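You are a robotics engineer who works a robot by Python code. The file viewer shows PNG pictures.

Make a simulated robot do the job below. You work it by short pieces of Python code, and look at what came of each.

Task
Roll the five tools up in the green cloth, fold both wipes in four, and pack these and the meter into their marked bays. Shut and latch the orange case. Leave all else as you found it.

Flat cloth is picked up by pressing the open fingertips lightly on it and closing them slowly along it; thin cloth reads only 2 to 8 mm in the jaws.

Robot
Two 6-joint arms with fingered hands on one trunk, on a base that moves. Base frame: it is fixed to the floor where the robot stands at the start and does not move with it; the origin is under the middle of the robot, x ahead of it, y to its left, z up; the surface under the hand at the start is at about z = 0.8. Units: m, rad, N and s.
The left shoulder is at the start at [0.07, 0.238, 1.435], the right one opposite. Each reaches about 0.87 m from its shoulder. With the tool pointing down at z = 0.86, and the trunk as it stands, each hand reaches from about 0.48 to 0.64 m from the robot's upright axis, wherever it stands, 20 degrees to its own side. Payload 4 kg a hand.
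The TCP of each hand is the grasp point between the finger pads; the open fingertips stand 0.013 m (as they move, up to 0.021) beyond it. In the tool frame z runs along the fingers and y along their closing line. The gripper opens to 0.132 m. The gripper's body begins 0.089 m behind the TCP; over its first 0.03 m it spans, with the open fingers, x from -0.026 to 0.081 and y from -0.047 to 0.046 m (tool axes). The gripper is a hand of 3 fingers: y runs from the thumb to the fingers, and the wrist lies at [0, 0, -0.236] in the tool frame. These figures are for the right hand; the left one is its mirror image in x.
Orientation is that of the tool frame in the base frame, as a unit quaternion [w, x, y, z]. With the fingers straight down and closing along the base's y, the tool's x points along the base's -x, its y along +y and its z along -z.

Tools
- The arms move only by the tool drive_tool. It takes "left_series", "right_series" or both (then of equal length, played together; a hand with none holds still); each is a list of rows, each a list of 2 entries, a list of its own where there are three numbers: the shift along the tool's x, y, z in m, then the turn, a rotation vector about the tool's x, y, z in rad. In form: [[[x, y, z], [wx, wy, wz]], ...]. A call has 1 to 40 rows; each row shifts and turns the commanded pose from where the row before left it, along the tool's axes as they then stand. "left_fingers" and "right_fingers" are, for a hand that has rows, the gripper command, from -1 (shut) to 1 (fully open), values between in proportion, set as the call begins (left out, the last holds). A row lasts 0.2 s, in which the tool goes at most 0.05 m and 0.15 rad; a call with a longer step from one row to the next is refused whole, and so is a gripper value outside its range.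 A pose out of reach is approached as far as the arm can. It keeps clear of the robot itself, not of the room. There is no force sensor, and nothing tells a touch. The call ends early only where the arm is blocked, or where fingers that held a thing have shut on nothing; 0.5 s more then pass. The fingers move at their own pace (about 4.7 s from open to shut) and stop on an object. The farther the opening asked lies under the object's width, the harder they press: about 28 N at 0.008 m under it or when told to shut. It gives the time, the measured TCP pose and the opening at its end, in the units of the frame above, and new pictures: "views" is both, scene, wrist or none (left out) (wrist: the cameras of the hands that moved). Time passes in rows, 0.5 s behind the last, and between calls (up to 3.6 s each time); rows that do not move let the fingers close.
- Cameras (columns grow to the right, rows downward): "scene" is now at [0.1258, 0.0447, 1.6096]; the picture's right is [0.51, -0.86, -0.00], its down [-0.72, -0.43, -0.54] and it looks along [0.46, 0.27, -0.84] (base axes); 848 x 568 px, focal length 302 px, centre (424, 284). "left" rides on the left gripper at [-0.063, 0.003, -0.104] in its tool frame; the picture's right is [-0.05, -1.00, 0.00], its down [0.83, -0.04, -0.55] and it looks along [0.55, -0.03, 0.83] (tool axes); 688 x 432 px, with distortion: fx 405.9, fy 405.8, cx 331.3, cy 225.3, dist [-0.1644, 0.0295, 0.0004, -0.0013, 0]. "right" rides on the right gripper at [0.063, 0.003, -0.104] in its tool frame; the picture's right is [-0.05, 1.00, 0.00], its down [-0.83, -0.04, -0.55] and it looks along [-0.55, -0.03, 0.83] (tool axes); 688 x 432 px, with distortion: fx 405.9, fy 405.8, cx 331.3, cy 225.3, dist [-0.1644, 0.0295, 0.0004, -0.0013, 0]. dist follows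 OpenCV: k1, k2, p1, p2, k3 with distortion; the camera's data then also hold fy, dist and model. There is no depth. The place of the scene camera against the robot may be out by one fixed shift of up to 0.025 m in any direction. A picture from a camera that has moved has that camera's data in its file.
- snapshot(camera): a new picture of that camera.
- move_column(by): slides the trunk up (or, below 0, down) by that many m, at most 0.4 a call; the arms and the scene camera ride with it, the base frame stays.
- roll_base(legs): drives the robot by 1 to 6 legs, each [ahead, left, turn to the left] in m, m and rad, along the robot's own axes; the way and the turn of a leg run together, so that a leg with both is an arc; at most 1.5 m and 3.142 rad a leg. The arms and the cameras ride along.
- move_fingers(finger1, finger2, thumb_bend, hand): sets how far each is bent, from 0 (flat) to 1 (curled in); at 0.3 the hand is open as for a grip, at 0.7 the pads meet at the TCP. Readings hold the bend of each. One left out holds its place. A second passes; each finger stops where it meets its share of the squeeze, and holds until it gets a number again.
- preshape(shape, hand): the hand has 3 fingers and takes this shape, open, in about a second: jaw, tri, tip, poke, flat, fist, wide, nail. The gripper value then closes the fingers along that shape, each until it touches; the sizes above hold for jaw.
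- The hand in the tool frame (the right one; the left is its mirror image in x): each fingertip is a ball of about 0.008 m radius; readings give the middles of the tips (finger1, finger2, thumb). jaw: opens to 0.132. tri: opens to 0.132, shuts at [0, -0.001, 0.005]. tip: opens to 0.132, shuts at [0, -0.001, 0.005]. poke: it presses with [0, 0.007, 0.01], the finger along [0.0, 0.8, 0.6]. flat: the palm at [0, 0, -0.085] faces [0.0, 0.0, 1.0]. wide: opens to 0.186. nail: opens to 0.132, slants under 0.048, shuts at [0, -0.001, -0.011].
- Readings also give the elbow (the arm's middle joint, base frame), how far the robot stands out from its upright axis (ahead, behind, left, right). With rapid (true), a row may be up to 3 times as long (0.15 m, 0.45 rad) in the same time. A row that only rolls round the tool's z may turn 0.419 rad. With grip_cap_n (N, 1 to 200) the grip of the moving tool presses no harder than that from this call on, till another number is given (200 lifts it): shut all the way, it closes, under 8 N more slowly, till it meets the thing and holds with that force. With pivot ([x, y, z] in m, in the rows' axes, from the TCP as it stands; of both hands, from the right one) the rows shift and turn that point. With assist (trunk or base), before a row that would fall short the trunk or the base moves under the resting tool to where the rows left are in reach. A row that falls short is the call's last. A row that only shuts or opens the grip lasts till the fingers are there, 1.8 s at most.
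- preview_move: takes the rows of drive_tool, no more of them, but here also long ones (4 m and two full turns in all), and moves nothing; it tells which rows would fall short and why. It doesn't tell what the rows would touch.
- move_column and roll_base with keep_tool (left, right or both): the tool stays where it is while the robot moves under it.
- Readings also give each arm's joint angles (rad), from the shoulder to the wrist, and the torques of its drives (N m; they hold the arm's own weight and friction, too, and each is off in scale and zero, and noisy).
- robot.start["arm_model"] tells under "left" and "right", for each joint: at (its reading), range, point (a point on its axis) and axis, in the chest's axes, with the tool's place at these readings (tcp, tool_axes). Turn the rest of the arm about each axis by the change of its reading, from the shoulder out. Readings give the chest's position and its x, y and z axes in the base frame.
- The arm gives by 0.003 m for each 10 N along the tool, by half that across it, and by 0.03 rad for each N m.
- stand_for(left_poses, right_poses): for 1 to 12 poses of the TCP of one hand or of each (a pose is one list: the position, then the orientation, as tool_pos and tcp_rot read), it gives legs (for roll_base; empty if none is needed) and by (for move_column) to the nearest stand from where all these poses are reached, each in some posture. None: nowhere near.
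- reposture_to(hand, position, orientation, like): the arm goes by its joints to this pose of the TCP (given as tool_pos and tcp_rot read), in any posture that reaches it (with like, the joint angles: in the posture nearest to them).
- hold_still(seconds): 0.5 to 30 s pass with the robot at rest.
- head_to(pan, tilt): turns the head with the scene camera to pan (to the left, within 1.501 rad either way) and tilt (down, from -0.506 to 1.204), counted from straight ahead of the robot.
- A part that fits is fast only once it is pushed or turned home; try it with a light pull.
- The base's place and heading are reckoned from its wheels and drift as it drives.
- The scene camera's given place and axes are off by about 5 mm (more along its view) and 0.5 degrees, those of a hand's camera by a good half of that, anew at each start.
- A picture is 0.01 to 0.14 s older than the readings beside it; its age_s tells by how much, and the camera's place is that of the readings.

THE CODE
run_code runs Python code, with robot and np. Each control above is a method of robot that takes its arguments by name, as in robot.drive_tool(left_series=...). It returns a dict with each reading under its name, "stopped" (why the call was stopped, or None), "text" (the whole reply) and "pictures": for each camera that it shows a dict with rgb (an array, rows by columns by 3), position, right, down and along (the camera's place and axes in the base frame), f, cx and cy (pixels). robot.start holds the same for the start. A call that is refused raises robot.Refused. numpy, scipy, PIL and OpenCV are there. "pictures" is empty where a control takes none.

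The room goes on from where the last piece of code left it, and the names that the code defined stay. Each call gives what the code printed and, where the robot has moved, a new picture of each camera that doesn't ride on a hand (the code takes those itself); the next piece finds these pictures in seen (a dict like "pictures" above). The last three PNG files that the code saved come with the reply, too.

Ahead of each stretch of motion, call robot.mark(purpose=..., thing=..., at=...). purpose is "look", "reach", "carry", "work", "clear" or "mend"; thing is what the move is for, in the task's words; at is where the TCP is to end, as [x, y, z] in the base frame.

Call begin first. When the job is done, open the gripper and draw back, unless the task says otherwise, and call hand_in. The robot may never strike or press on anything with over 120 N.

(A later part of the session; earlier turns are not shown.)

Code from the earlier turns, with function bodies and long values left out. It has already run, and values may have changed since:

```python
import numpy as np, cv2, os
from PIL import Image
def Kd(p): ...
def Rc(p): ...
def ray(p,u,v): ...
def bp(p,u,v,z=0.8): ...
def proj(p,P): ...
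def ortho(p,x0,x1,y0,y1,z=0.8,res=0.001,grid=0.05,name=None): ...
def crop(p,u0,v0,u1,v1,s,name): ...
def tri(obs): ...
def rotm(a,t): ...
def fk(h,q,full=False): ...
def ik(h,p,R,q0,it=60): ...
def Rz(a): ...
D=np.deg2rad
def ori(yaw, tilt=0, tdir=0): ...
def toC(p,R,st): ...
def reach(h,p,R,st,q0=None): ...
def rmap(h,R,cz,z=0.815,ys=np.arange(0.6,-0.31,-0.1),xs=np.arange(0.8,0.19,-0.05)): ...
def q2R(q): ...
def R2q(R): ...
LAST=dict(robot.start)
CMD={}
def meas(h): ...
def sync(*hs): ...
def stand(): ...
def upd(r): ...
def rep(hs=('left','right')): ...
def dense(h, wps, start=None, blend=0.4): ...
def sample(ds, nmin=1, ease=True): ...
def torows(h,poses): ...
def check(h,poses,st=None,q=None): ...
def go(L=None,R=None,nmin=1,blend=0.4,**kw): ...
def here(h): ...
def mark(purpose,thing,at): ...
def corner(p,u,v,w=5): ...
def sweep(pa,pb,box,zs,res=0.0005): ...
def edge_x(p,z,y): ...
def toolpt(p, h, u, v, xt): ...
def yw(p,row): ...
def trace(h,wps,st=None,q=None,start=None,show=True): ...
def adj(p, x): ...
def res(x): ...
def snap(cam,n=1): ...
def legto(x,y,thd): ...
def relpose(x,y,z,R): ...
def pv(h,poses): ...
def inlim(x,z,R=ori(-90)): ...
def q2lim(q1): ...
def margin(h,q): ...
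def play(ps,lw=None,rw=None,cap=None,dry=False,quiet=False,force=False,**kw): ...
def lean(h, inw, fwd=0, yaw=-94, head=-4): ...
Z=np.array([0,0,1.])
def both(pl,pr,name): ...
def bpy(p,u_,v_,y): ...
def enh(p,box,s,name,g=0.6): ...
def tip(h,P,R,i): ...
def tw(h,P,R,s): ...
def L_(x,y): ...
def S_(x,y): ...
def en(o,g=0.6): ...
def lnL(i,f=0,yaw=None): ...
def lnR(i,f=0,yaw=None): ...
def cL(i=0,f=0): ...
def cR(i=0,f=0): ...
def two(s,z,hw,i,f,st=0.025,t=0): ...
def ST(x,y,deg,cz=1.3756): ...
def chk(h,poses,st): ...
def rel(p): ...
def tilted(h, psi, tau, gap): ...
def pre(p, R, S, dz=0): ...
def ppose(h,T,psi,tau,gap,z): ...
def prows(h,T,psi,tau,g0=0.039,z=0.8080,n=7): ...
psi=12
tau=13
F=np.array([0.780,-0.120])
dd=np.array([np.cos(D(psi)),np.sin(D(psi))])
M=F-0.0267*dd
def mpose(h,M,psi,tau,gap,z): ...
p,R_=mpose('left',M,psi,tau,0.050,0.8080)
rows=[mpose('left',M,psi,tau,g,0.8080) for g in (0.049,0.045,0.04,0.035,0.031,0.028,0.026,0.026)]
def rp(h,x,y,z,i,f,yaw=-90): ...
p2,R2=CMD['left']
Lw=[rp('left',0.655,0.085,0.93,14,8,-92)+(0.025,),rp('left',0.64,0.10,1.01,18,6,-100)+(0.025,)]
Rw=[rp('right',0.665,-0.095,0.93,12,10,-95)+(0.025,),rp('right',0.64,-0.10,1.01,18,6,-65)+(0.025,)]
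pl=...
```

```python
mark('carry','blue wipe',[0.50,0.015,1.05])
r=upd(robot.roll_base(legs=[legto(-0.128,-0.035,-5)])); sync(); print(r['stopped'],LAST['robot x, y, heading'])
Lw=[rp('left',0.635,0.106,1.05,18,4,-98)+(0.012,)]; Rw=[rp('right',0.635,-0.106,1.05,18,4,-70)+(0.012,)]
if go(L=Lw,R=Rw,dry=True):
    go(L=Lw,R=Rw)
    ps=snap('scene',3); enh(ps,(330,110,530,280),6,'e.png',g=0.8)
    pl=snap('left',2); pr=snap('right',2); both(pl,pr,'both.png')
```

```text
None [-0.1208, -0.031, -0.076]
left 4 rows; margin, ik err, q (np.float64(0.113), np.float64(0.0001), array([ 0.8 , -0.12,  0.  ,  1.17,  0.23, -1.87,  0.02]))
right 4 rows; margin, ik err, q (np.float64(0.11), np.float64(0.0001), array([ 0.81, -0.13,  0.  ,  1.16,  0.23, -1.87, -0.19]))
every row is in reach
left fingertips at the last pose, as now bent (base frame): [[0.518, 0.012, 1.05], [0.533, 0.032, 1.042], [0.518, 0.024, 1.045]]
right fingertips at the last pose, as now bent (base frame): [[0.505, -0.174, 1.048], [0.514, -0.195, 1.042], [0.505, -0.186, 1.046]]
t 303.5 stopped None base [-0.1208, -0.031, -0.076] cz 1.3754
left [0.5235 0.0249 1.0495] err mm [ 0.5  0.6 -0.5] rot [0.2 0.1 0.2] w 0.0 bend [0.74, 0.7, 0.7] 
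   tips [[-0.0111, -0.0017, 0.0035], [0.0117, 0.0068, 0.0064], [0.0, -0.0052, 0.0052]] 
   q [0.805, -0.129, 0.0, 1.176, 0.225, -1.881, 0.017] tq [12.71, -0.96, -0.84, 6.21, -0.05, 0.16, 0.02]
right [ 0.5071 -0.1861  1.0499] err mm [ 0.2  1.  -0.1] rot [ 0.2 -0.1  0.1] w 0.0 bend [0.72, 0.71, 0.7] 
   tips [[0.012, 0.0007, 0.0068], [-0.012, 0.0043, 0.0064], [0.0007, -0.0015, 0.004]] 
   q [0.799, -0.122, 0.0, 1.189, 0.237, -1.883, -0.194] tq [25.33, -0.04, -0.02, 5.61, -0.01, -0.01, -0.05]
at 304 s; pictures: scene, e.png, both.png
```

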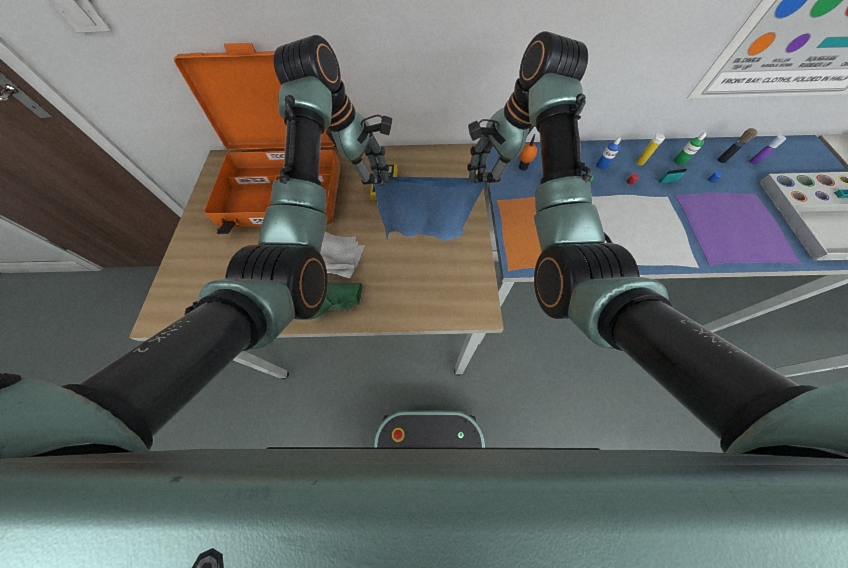

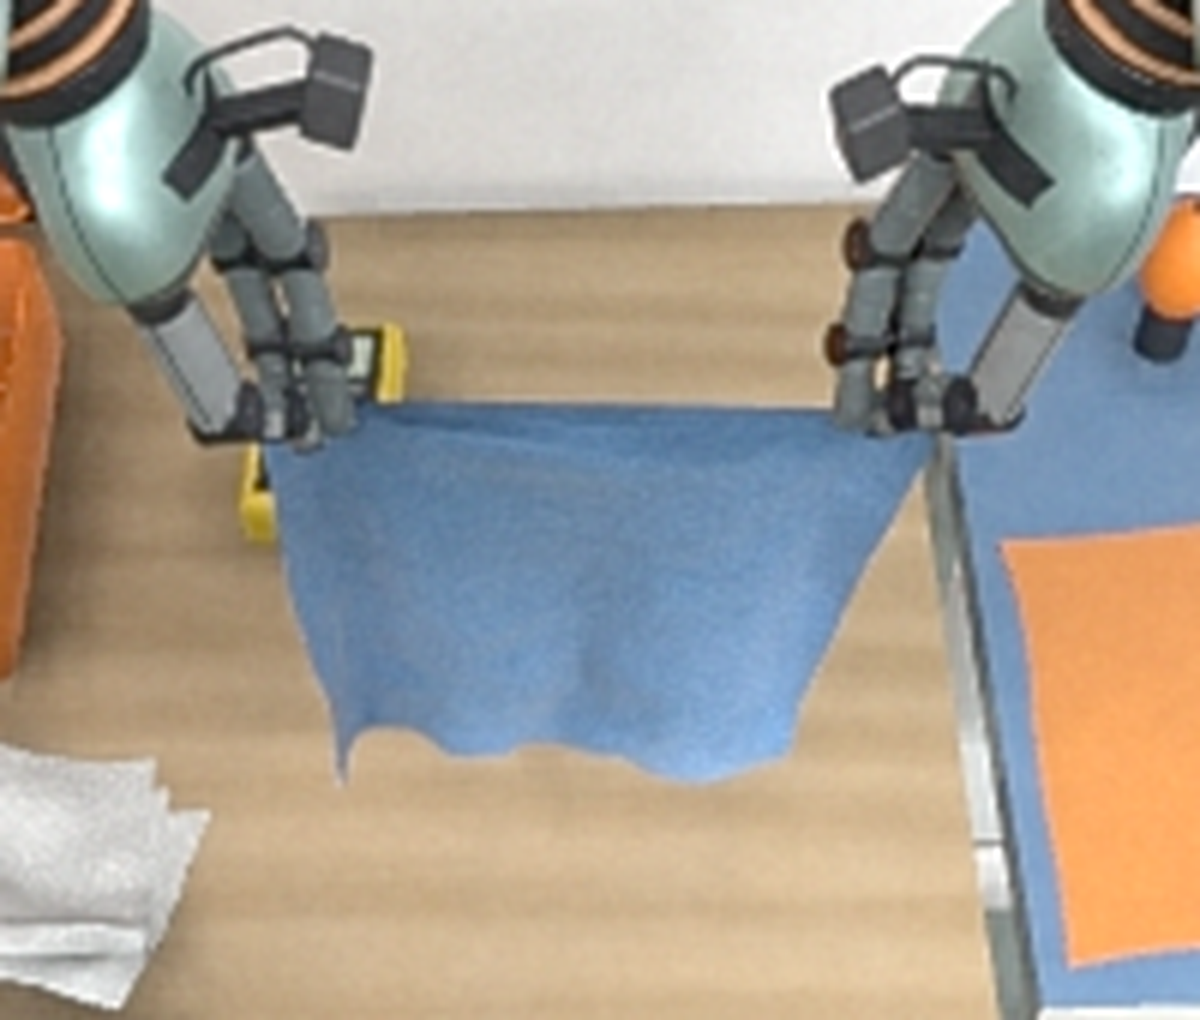

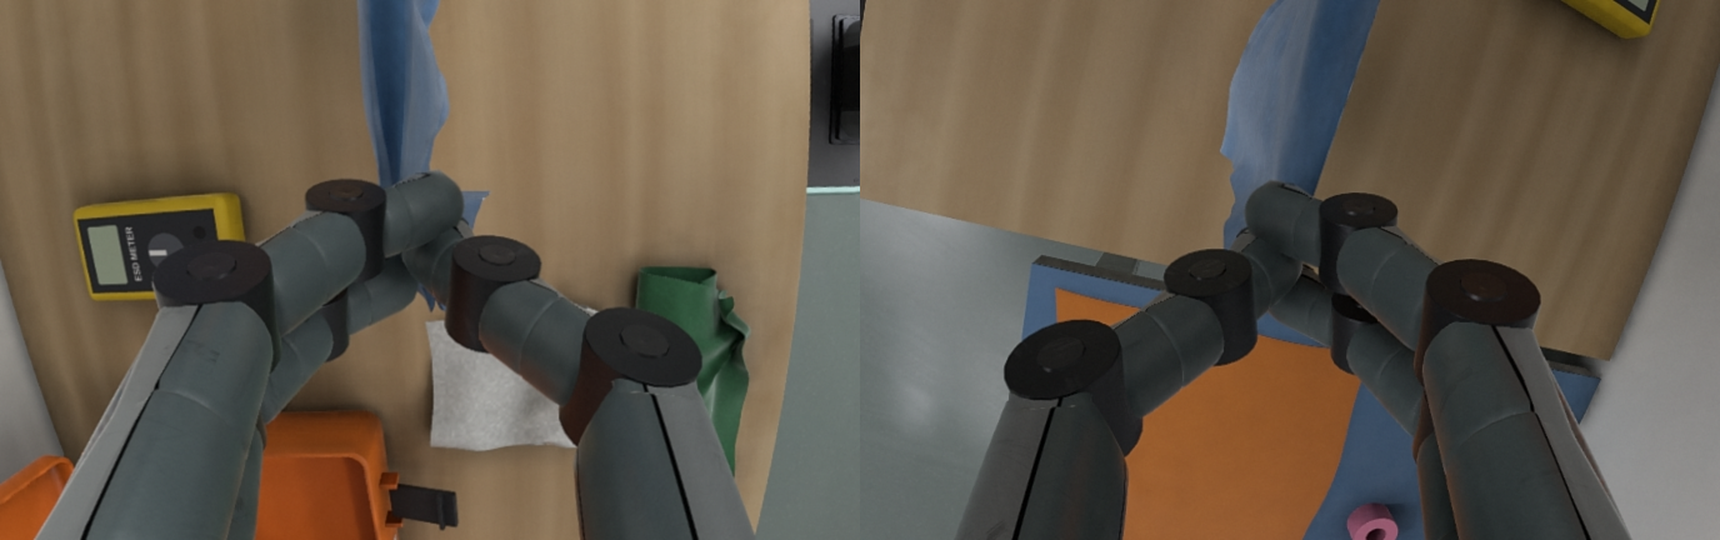

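```python
print(tri([(ps,330+341/6-0.5,110+785/6-0.5),(pl,489/1.25,192/1.25)]))
print(tri([(ps,330+790/6-0.5,110+753/6-0.5),(pr,(1222-860)/1.25,152/1.25)]))
def twor(x,z,hw,i,f,st=0.025,yl=-98,yr=-75,t=0):
    return rp('left',x,hw+t,z,i,f,yl)+(st,),rp('right',x,-hw+t,z,i,f,yr)+(st,)
W=[twor(0.55,1.06,0.106,27,10,0.035),twor(0.455,1.055,0.106,33,16,0.03)]
go(L=[w[0] for w in W],R=[w[1] for w in W],dry=True)
W2=[twor(0.47,1.02,0.106,32,12),twor(0.52,0.98,0.106,26,6),twor(0.59,0.92,0.106,14,0)]
go(L=[w[0] for w in W+W2],R=[w[1] for w in W+W2],dry=True)
```

```text
(array([0.49719287, 0.03042199, 0.85183571]), [array([-1.7, -0. ]), array([-0.6, -6. ])])
(array([ 0.50123348, -0.17510071,  0.85154197]), [array([-2.7, -0.4]), array([-4.2,  9. ])])
left 7 rows; margin, ik err, q (np.float64(0.026), np.float64(0.0001), array([ 0.14, -0.01,  0.  ,  2.14,  0.61, -1.93,  0.1 ]))
right 7 rows; margin, ik err, q (np.float64(0.024), np.float64(0.0), array([ 0.14, -0.02,  0.  ,  2.14,  0.6 , -1.94, -0.03]))
every row is in reach
left fingertips at the last pose, as now bent (base frame): [[0.339, 0.027, 1.057], [0.356, 0.044, 1.047], [0.341, 0.037, 1.049]]
right fingertips at the last pose, as now bent (base frame): [[0.326, -0.159, 1.056], [0.337, -0.179, 1.047], [0.327, -0.171, 1.051]]
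left 15 rows; margin, ik err, q (np.float64(0.026), np.float64(0.0001), array([ 0.61, -0.15,  0.  ,  1.1 ,  0.12, -1.69, -0.04]))
right 15 rows; margin, ik err, q (np.float64(0.024), np.float64(0.0), array([ 0.61, -0.15,  0.  ,  1.09,  0.12, -1.69, -0.16]))
every row is in reach
left fingertips at the last pose, as now bent (base frame): [[0.474, 0.016, 0.919], [0.488, 0.037, 0.912], [0.474, 0.028, 0.915]]
right fingertips at the last pose, as now bent (base frame): [[0.461, -0.17, 0.917], [0.469, -0.192, 0.912], [0.461, -0.182, 0.916]]
at 304 s; pictures: scene
```

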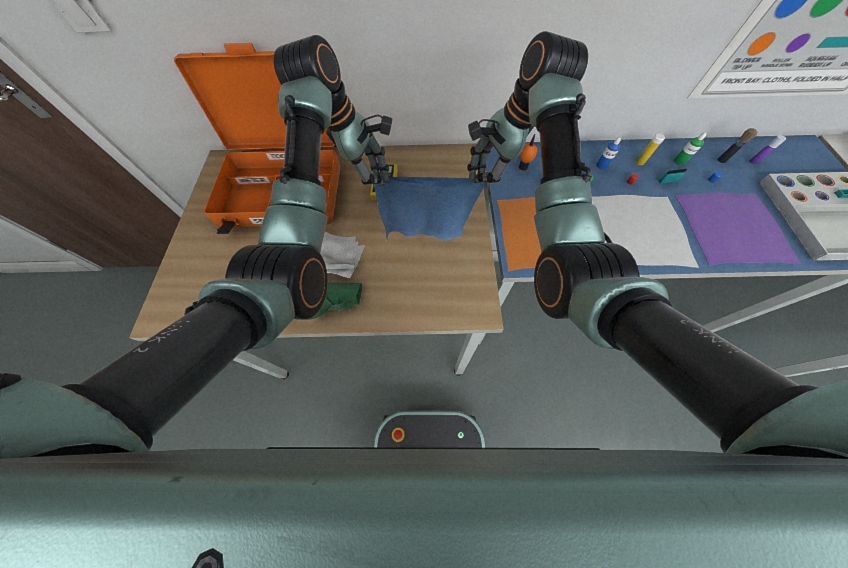

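```python
mark('work','blue wipe',rp('left',0.60,0.106,0.895,12,0)[0])
W=[twor(0.55,1.05,0.106,27,10,0.035),twor(0.43,1.04,0.106,35,16,0.03),twor(0.465,1.003,0.106,32,12,0.015),twor(0.53,0.952,0.106,24,5,0.018),twor(0.60,0.897,0.106,12,0,0.018)]
if go(L=[w[0] for w in W],R=[w[1] for w in W],dry=True):
    go(L=[w[0] for w in W],R=[w[1] for w in W])
    ps=snap('scene',4); enh(ps,(340,190,520,330),7,'e.png',g=0.8)
    pl=snap('left',2); pr=snap('right',2); both(pl,pr,'both.png')
    ortho(ps,0.28,0.56,-0.26,0.10,z=0.802,res=0.00028,grid=0.02,name='o.png')
```

```text
left 20 rows; margin, ik err, q (np.float64(0.05), np.float64(0.0001), array([ 0.66, -0.16,  0.  ,  0.95,  0.09, -1.6 , -0.04]))
right 20 rows; margin, ik err, q (np.float64(0.048), np.float64(0.0001), array([ 0.66, -0.16,  0.  ,  0.95,  0.08, -1.59, -0.16]))
every row is in reach
left fingertips at the last pose, as now bent (base frame): [[0.484, 0.016, 0.896], [0.498, 0.037, 0.889], [0.484, 0.028, 0.892]]
right fingertips at the last pose, as now bent (base frame): [[0.471, -0.171, 0.894], [0.479, -0.193, 0.889], [0.471, -0.183, 0.893]]
t 308.9 stopped None base [-0.1208, -0.031, -0.076] cz 1.3754
left [0.4891 0.0273 0.8967] err mm [ 0.3 -0.1 -0.3] rot [0.  0.2 0. ] w 0.0 bend [0.74, 0.7, 0.7] 
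   tips [[-0.012, -0.004, 0.0034], [0.0117, 0.0068, 0.0064], [0.0007, -0.0024, 0.0049]] 
   q [0.66, -0.159, 0.0, 0.956, 0.082, -1.602, -0.042] tq [11.1, -0.8, -0.84, 6.5, -0.51, 0.08, 0.03]
right [ 0.4732 -0.1827  0.8966] err mm [ 0.5  1.3 -0.4] rot [0.3 0.1 0.3] w 0.0 bend [0.73, 0.71, 0.7] 
   tips [[0.0116, -0.0009, 0.0051], [-0.012, 0.0043, 0.0064], [0.0007, -0.0015, 0.004]] 
   q [0.656, -0.155, 0.0, 0.962, 0.089, -1.602, -0.168] tq [22.64, 0.29, -0.09, 5.35, -0.35, -0.02, -0.03]
at 309 s; pictures: scene, e.png, both.png, o.png
```

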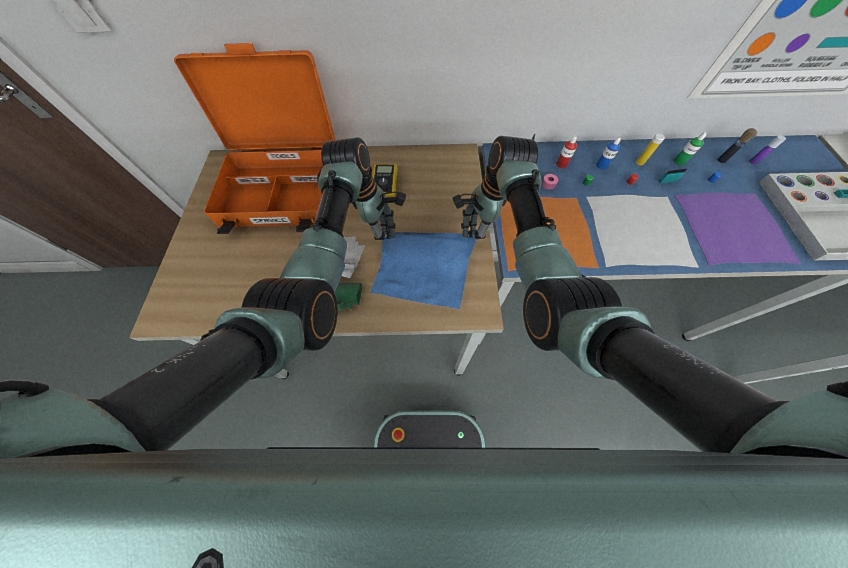

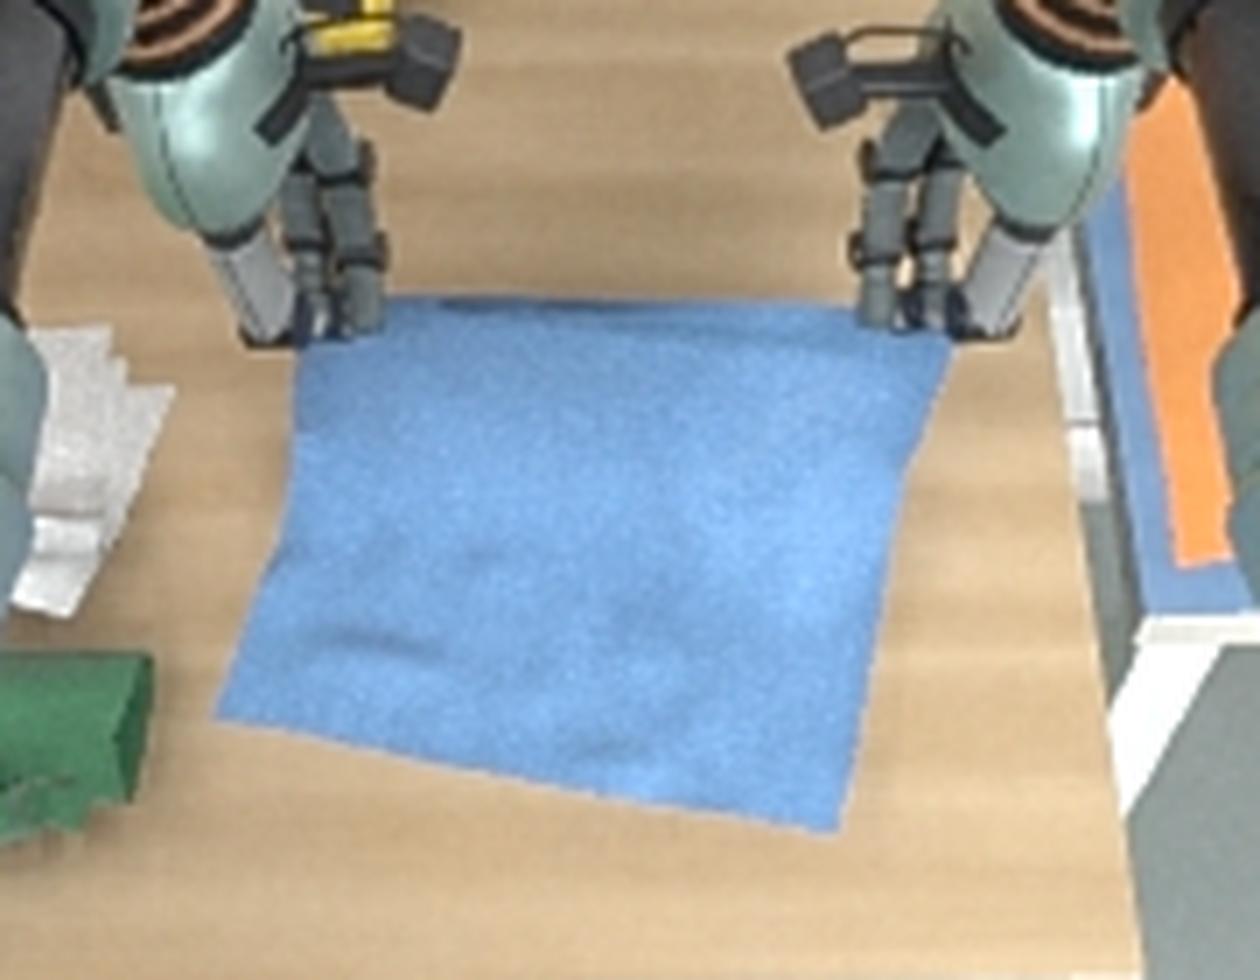

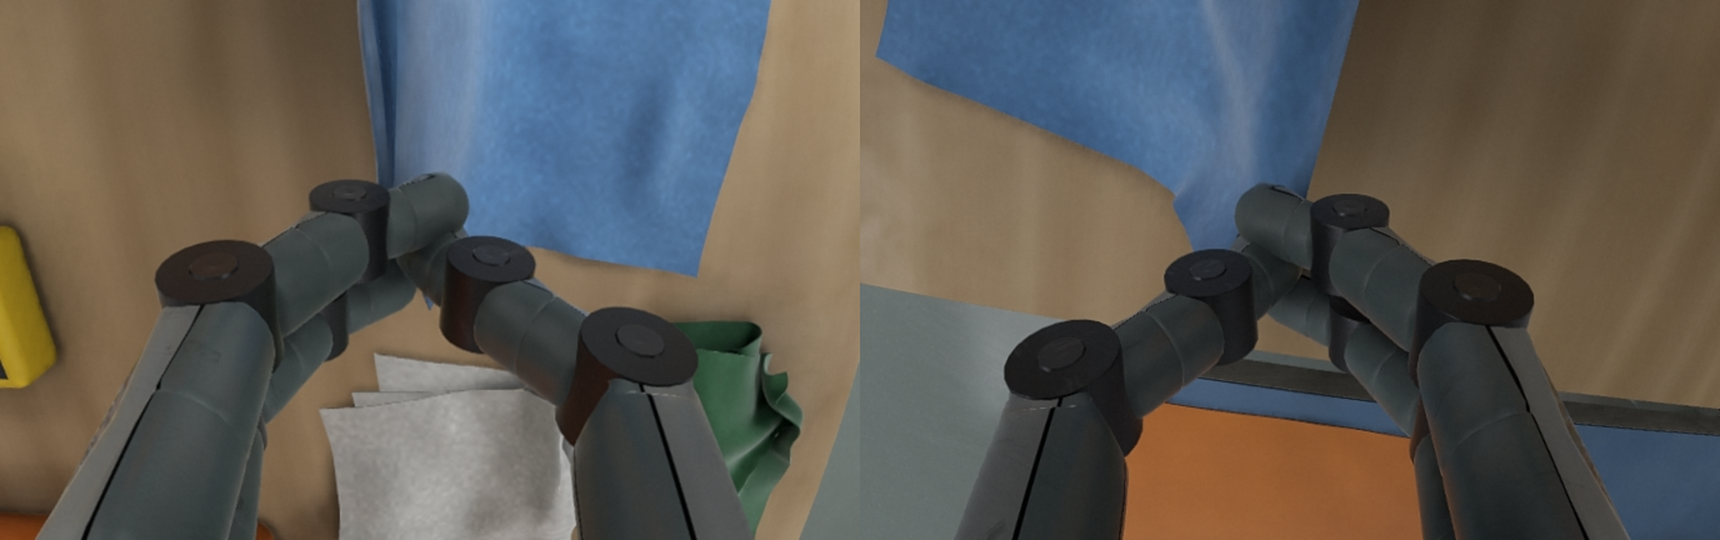

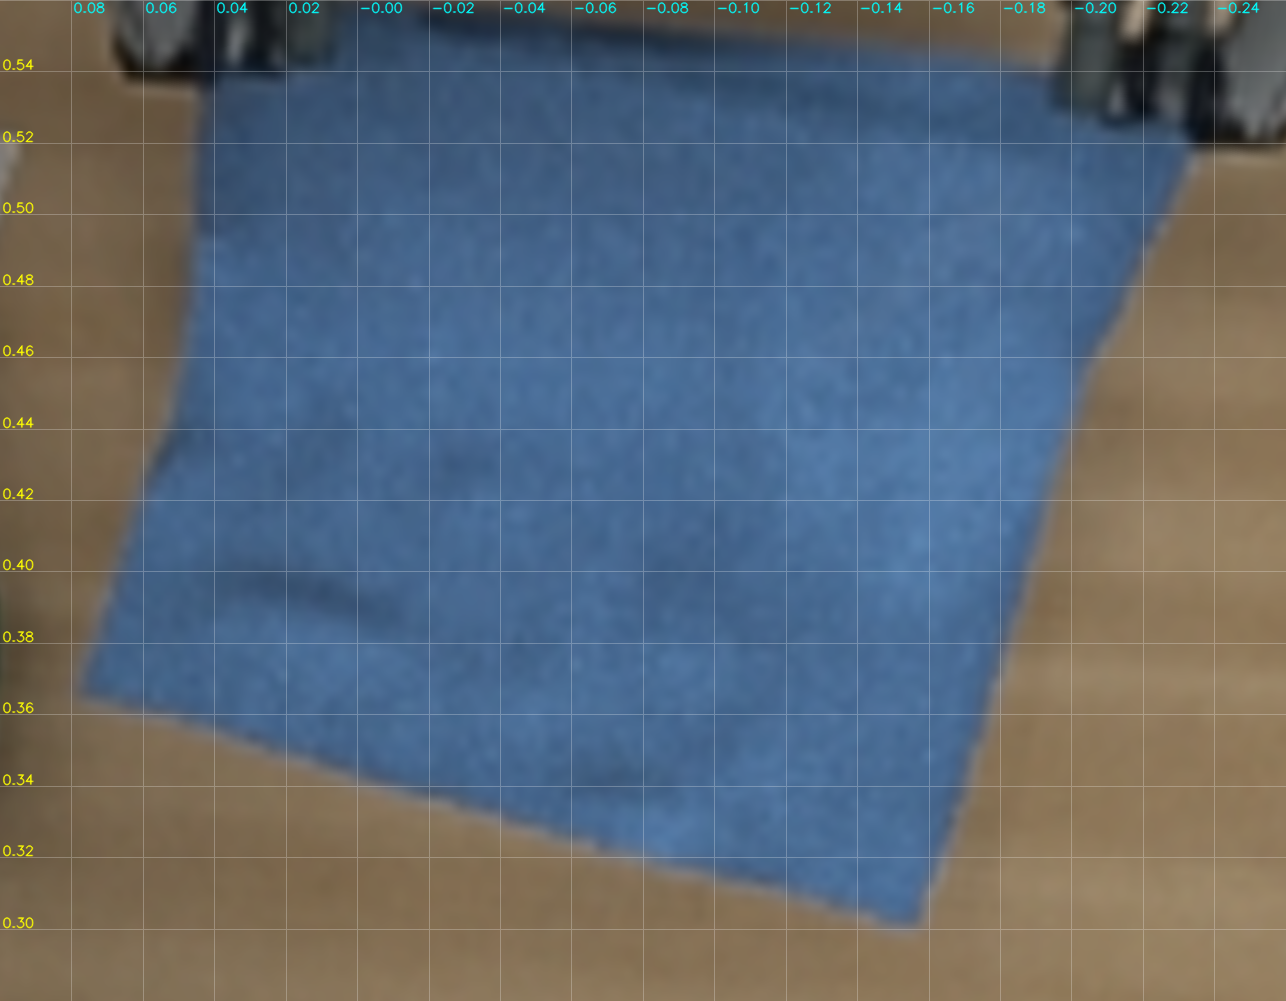

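```python
mark('work','blue wipe',rp('left',0.665,0.106,0.828,8,30)[0])
W=[twor(0.638,0.872,0.106,10,16,0.015),twor(0.665,0.852,0.106,9,28,0.012),twor(0.665,0.828,0.106,8,32,0.01)]
if go(L=[w[0] for w in W],R=[w[1] for w in W],dry=True):
    go(L=[w[0] for w in W],R=[w[1] for w in W])
    ps=snap('scene',4); enh(ps,(340,190,520,330),7,'e.png',g=0.8)
    pl=snap('left',2); pr=snap('right',2); both(pl,pr,'both.png')
```

```text
left 10 rows; margin, ik err, q (np.float64(0.034), np.float64(0.0001), array([ 0.47, -0.18,  0.  ,  0.92, -0.06, -0.83, -0.12]))
right 10 rows; margin, ik err, q (np.float64(0.032), np.float64(0.0001), array([ 0.47, -0.19,  0.  ,  0.92, -0.06, -0.83, -0.24]))
every row is in reach
left fingertips at the last pose, as now bent (base frame): [[0.549, 0.011, 0.825], [0.565, 0.032, 0.827], [0.553, 0.023, 0.823]]
right fingertips at the last pose, as now bent (base frame): [[0.536, -0.177, 0.823], [0.546, -0.199, 0.826], [0.537, -0.189, 0.824]]
t 311.5 stopped None base [-0.1208, -0.031, -0.076] cz 1.3754
left [0.5532 0.0218 0.8273] err mm [-0.2 -0.6 -0.7] rot [ 0.3  0.3 -0.1] w 0.0 bend [0.74, 0.7, 0.7] 
   tips [[-0.012, -0.004, 0.0034], [0.0117, 0.0068, 0.0064], [0.0007, -0.0024, 0.0049]] 
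   q [0.475, -0.19, 0.0, 0.923, -0.066, -0.843, -0.115] tq [10.3, -1.33, -0.84, 6.5, -0.42, 0.76, 0.05]
right [ 0.538  -0.1873  0.8283] err mm [0.7 1.7 0.3] rot [-0.   0.1  0.1] w 0.0 bend [0.73, 0.71, 0.7] 
   tips [[0.0116, -0.0009, 0.0051], [-0.012, 0.0043, 0.0064], [0.0007, -0.0015, 0.004]] 
   q [0.471, -0.188, 0.0, 0.93, -0.065, -0.843, -0.234] tq [20.22, 0.13, 0.03, 5.91, -0.28, 0.46, -0.04]
at 311 s; pictures: scene, e.png, both.png
```

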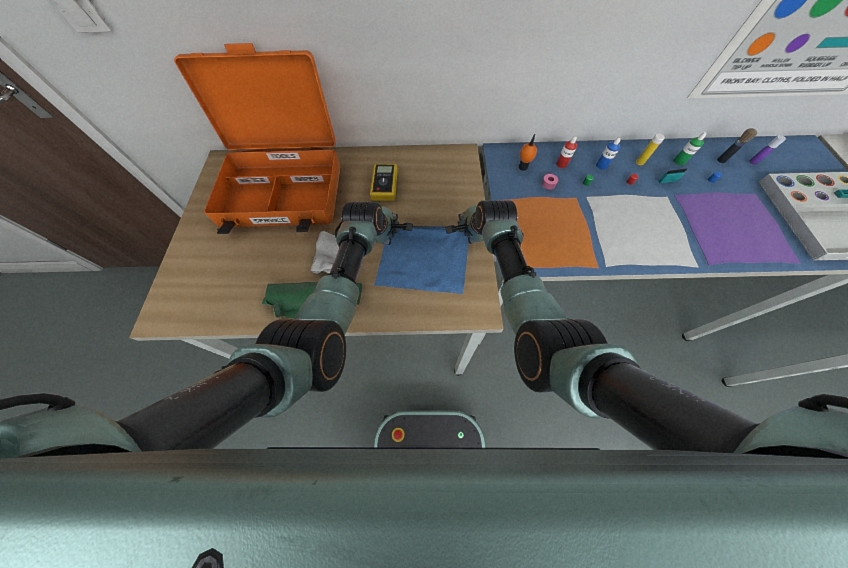

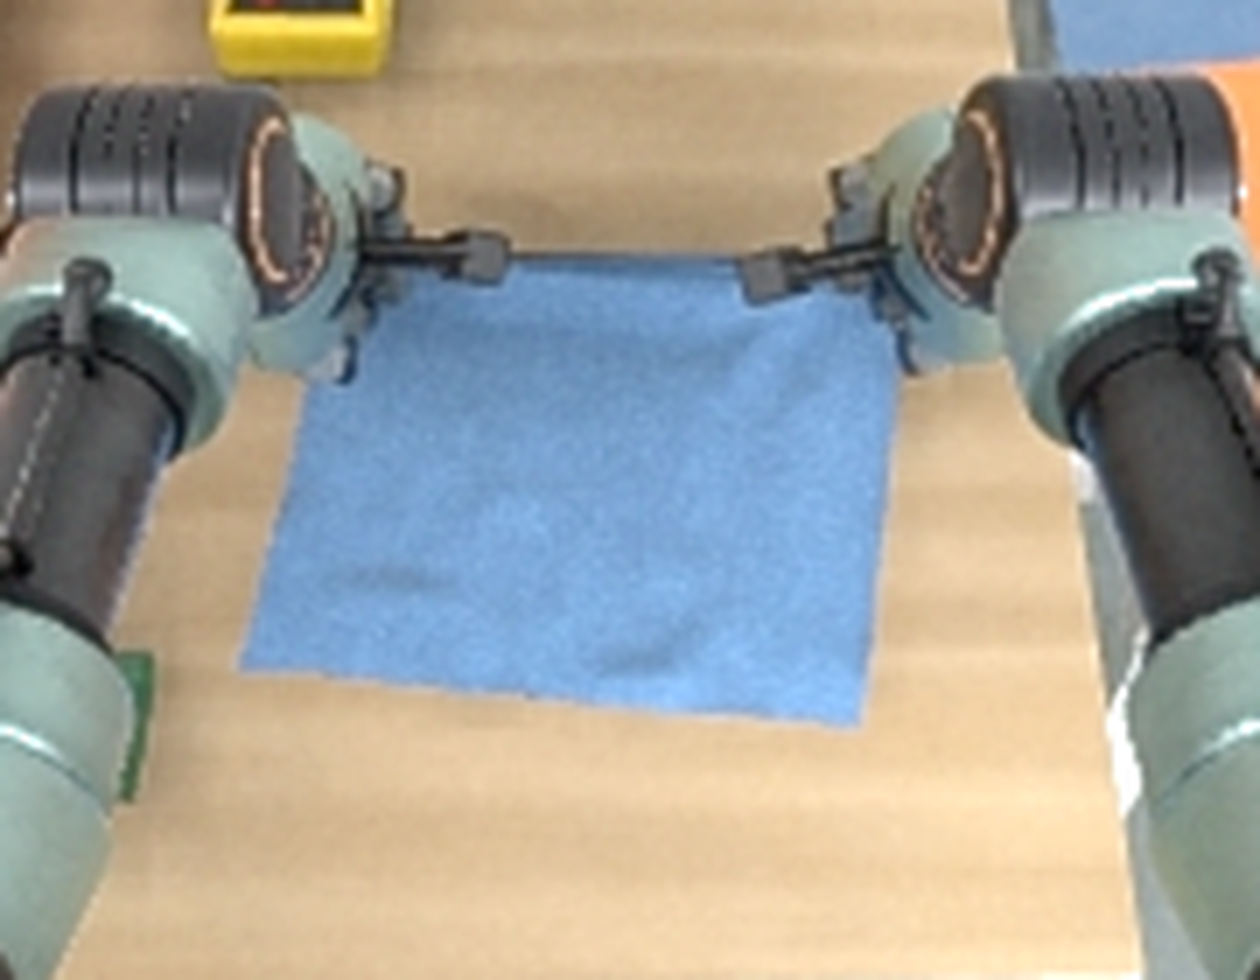

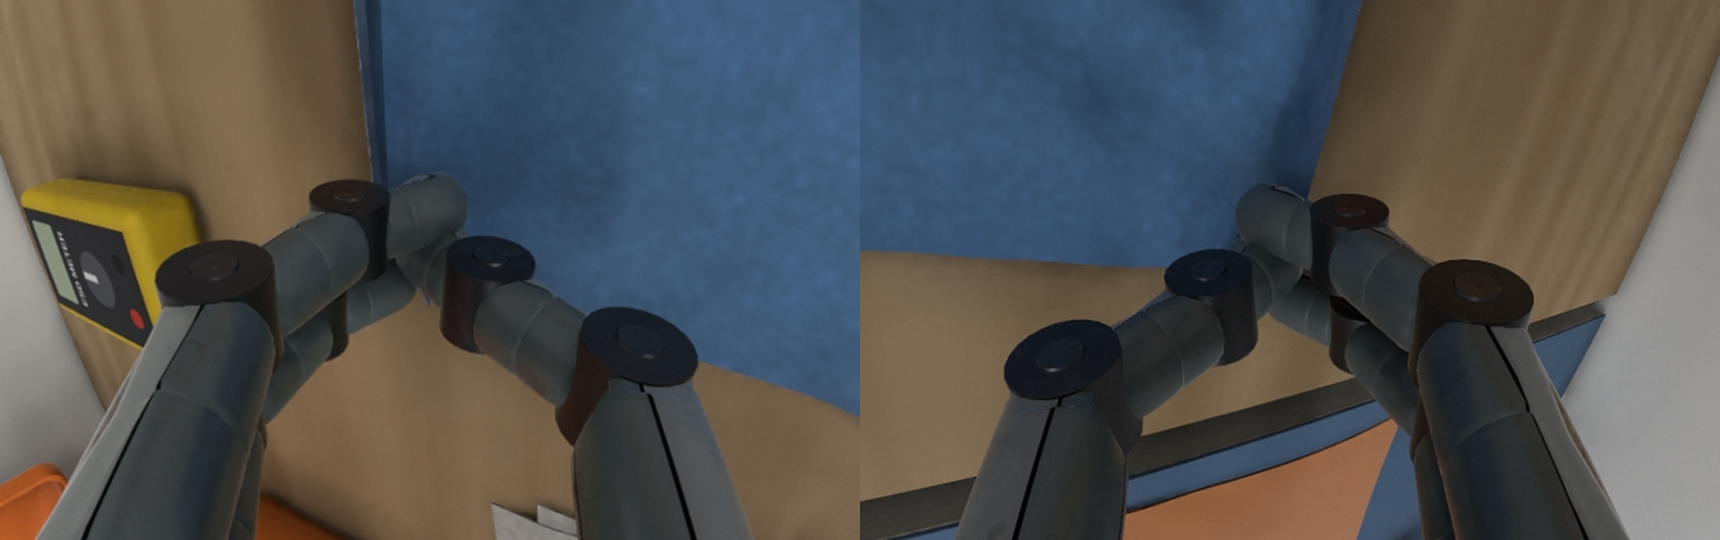

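```python
mark('clear','blue wipe',rp('left',0.64,0.125,0.90,8,10)[0])
w=twor(0.671,0.831,0.106,8,32,0.001)
go(L=[w[0]],R=[w[1]],lw=0.032,rw=0.032,nmin=6,quiet=True)
W=[twor(0.668,0.856,0.108,8,30,0.012),twor(0.625,0.90,0.122,8,10,0.03,-92,-88)]
go(L=[w[0] for w in W],R=[w[1] for w in W],lw=0.04,rw=0.04)
ps=snap('scene',4); 
pl=snap('left',2); pr=snap('right',2); both(pl,pr,'both.png')
ortho(ps,0.32,0.64,-0.26,0.12,z=0.802,res=0.00028,grid=0.02,name='o.png')
```

```text
t 315.8 stopped None base [-0.1208, -0.031, -0.076] cz 1.3754
left [0.5135 0.0422 0.9   ] err mm [-0.7  0.7  0. ] rot [ 0.2  0.3 -0.1] w 0.04 bend [0.58, 0.58, 0.58] 
   tips [[-0.0125, 0.0278, 0.0051], [0.0114, 0.028, 0.0047], [0.0005, -0.0294, 0.0047]] 
   q [0.586, -0.169, 0.0, 1.084, -0.019, -1.494, 0.031] tq [11.04, -2.91, -0.91, 6.81, 0.25, 0.21, -0.04]
right [ 0.4953 -0.2013  0.901 ] err mm [-0.3  0.5  1. ] rot [ 0.2  0.2 -0. ] w 0.04 bend [0.58, 0.58, 0.58] 
   tips [[0.0123, 0.0287, 0.0052], [-0.0117, 0.0281, 0.0058], [0.0009, -0.029, 0.0041]] 
   q [0.585, -0.168, 0.0, 1.091, -0.012, -1.496, 0.033] tq [22.94, -2.12, 0.15, 5.01, 0.14, 0.2, -0.09]
at 316 s; pictures: scene, both.png, o.png
```

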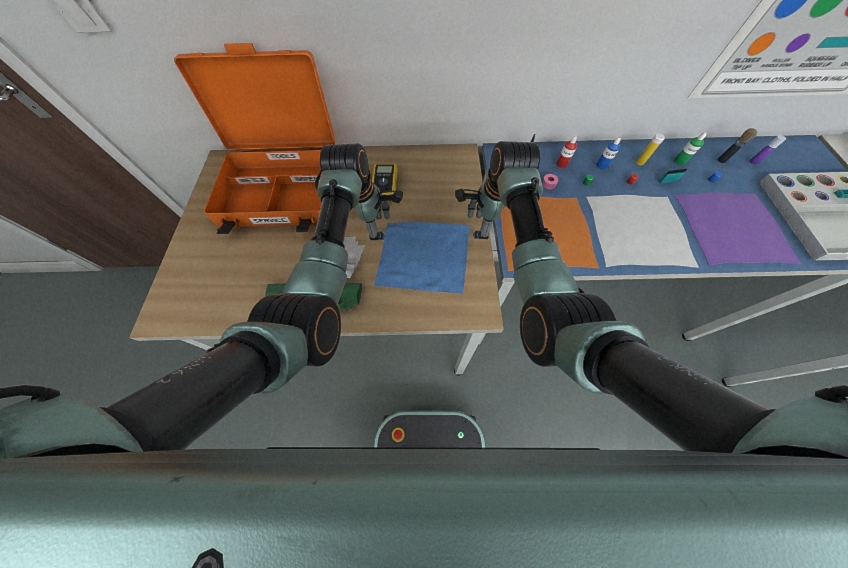

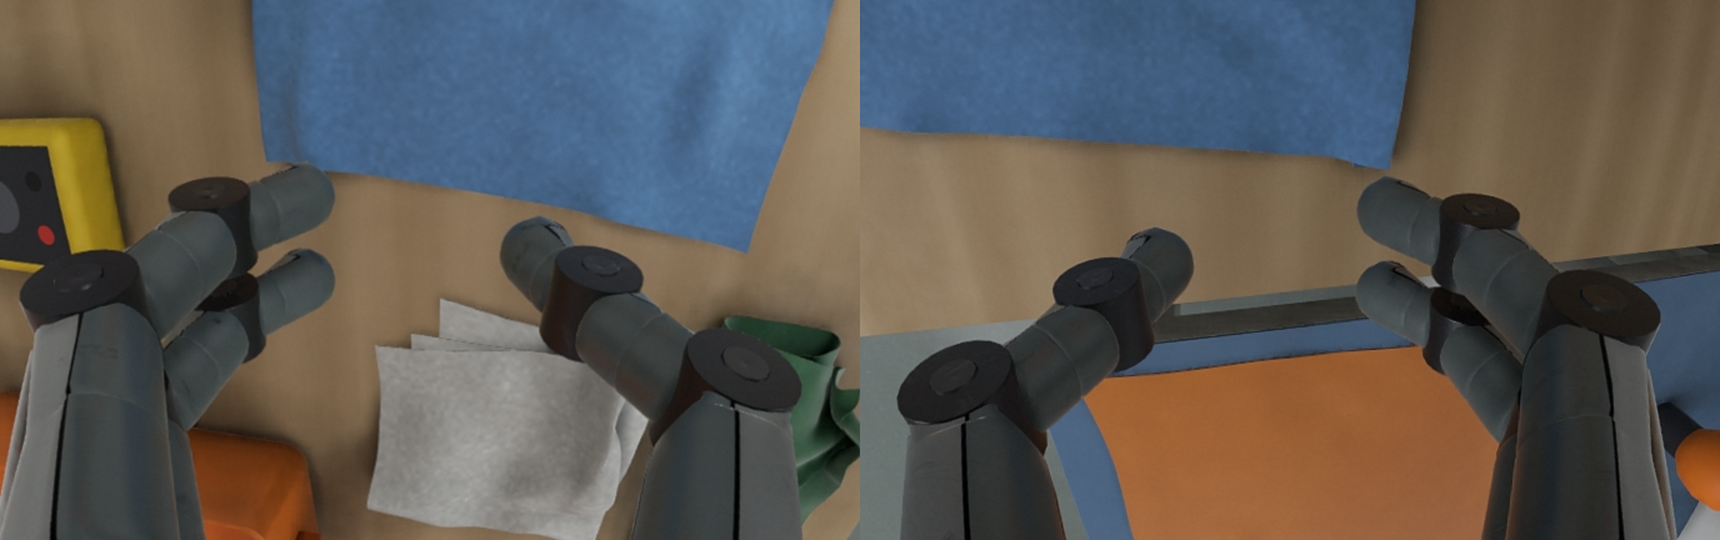

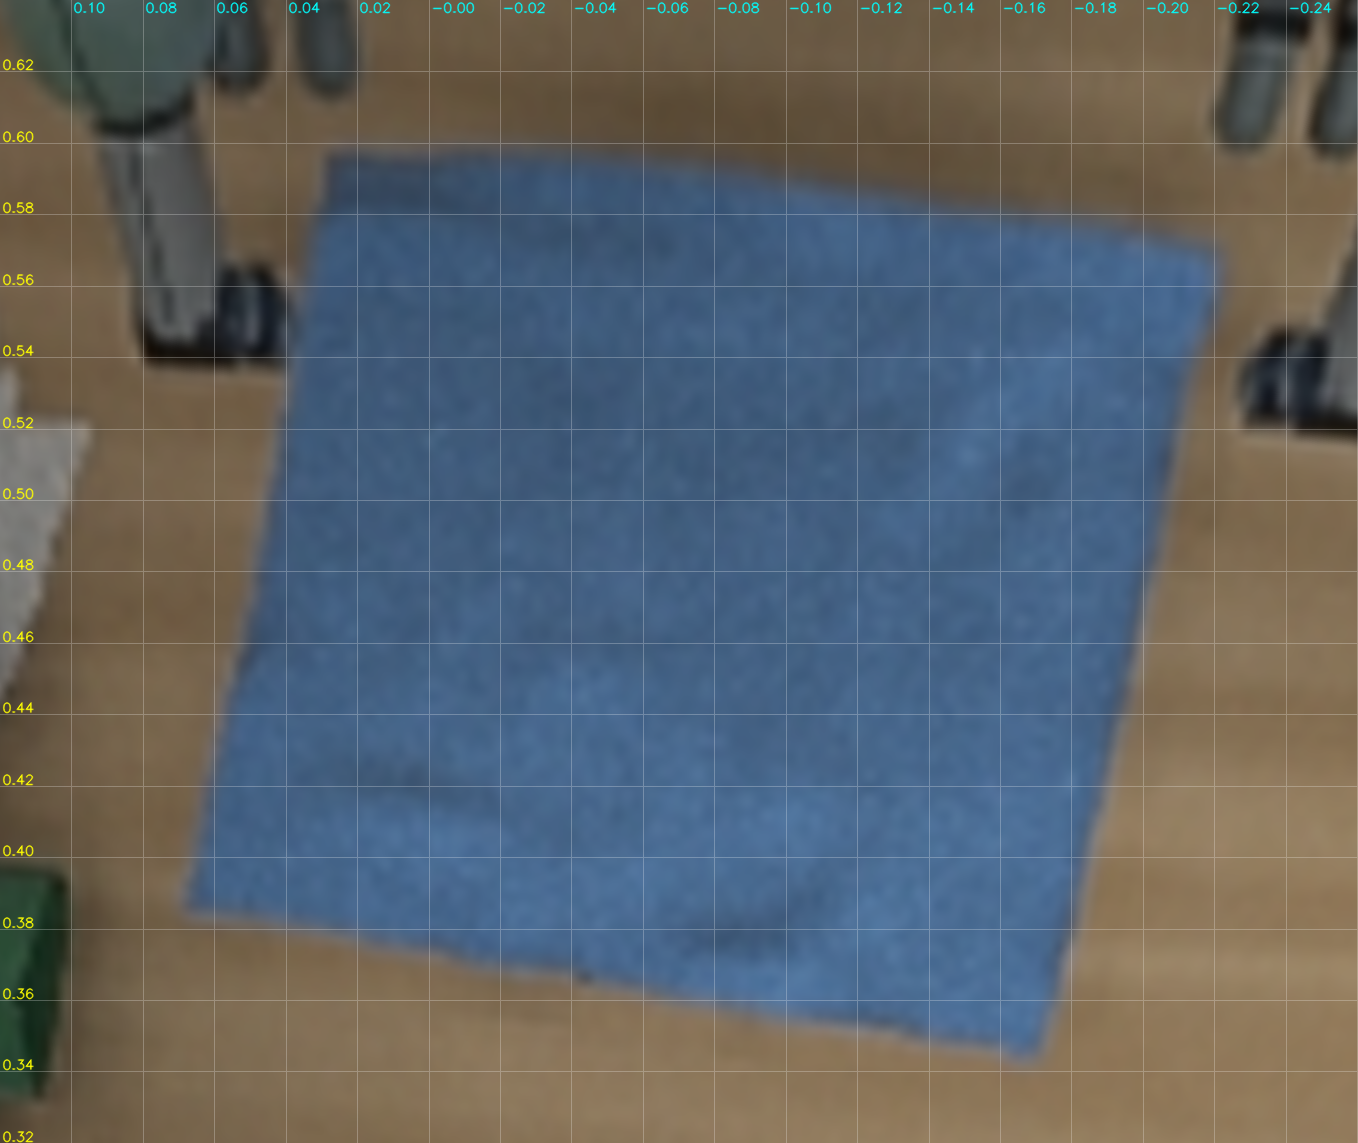

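```python
pl=snap('left',4); pr=snap('right',4)
enh(pl,(180,0,400,170),7,'el.png',g=0.7); enh(pr,(280,0,500,170),7,'er.png',g=0.7)
a=ortho(pl,0.34,0.63,-0.06,0.11,z=0.802,res=0.0003,grid=0.02); b=ortho(pr,0.34,0.63,-0.26,-0.09,z=0.802,res=0.0003,grid=0.02)
Image.fromarray(np.concatenate([a,b],1)).save('o2.png')
```

```text
at 316 s; pictures: el.png, er.png, o2.png
```

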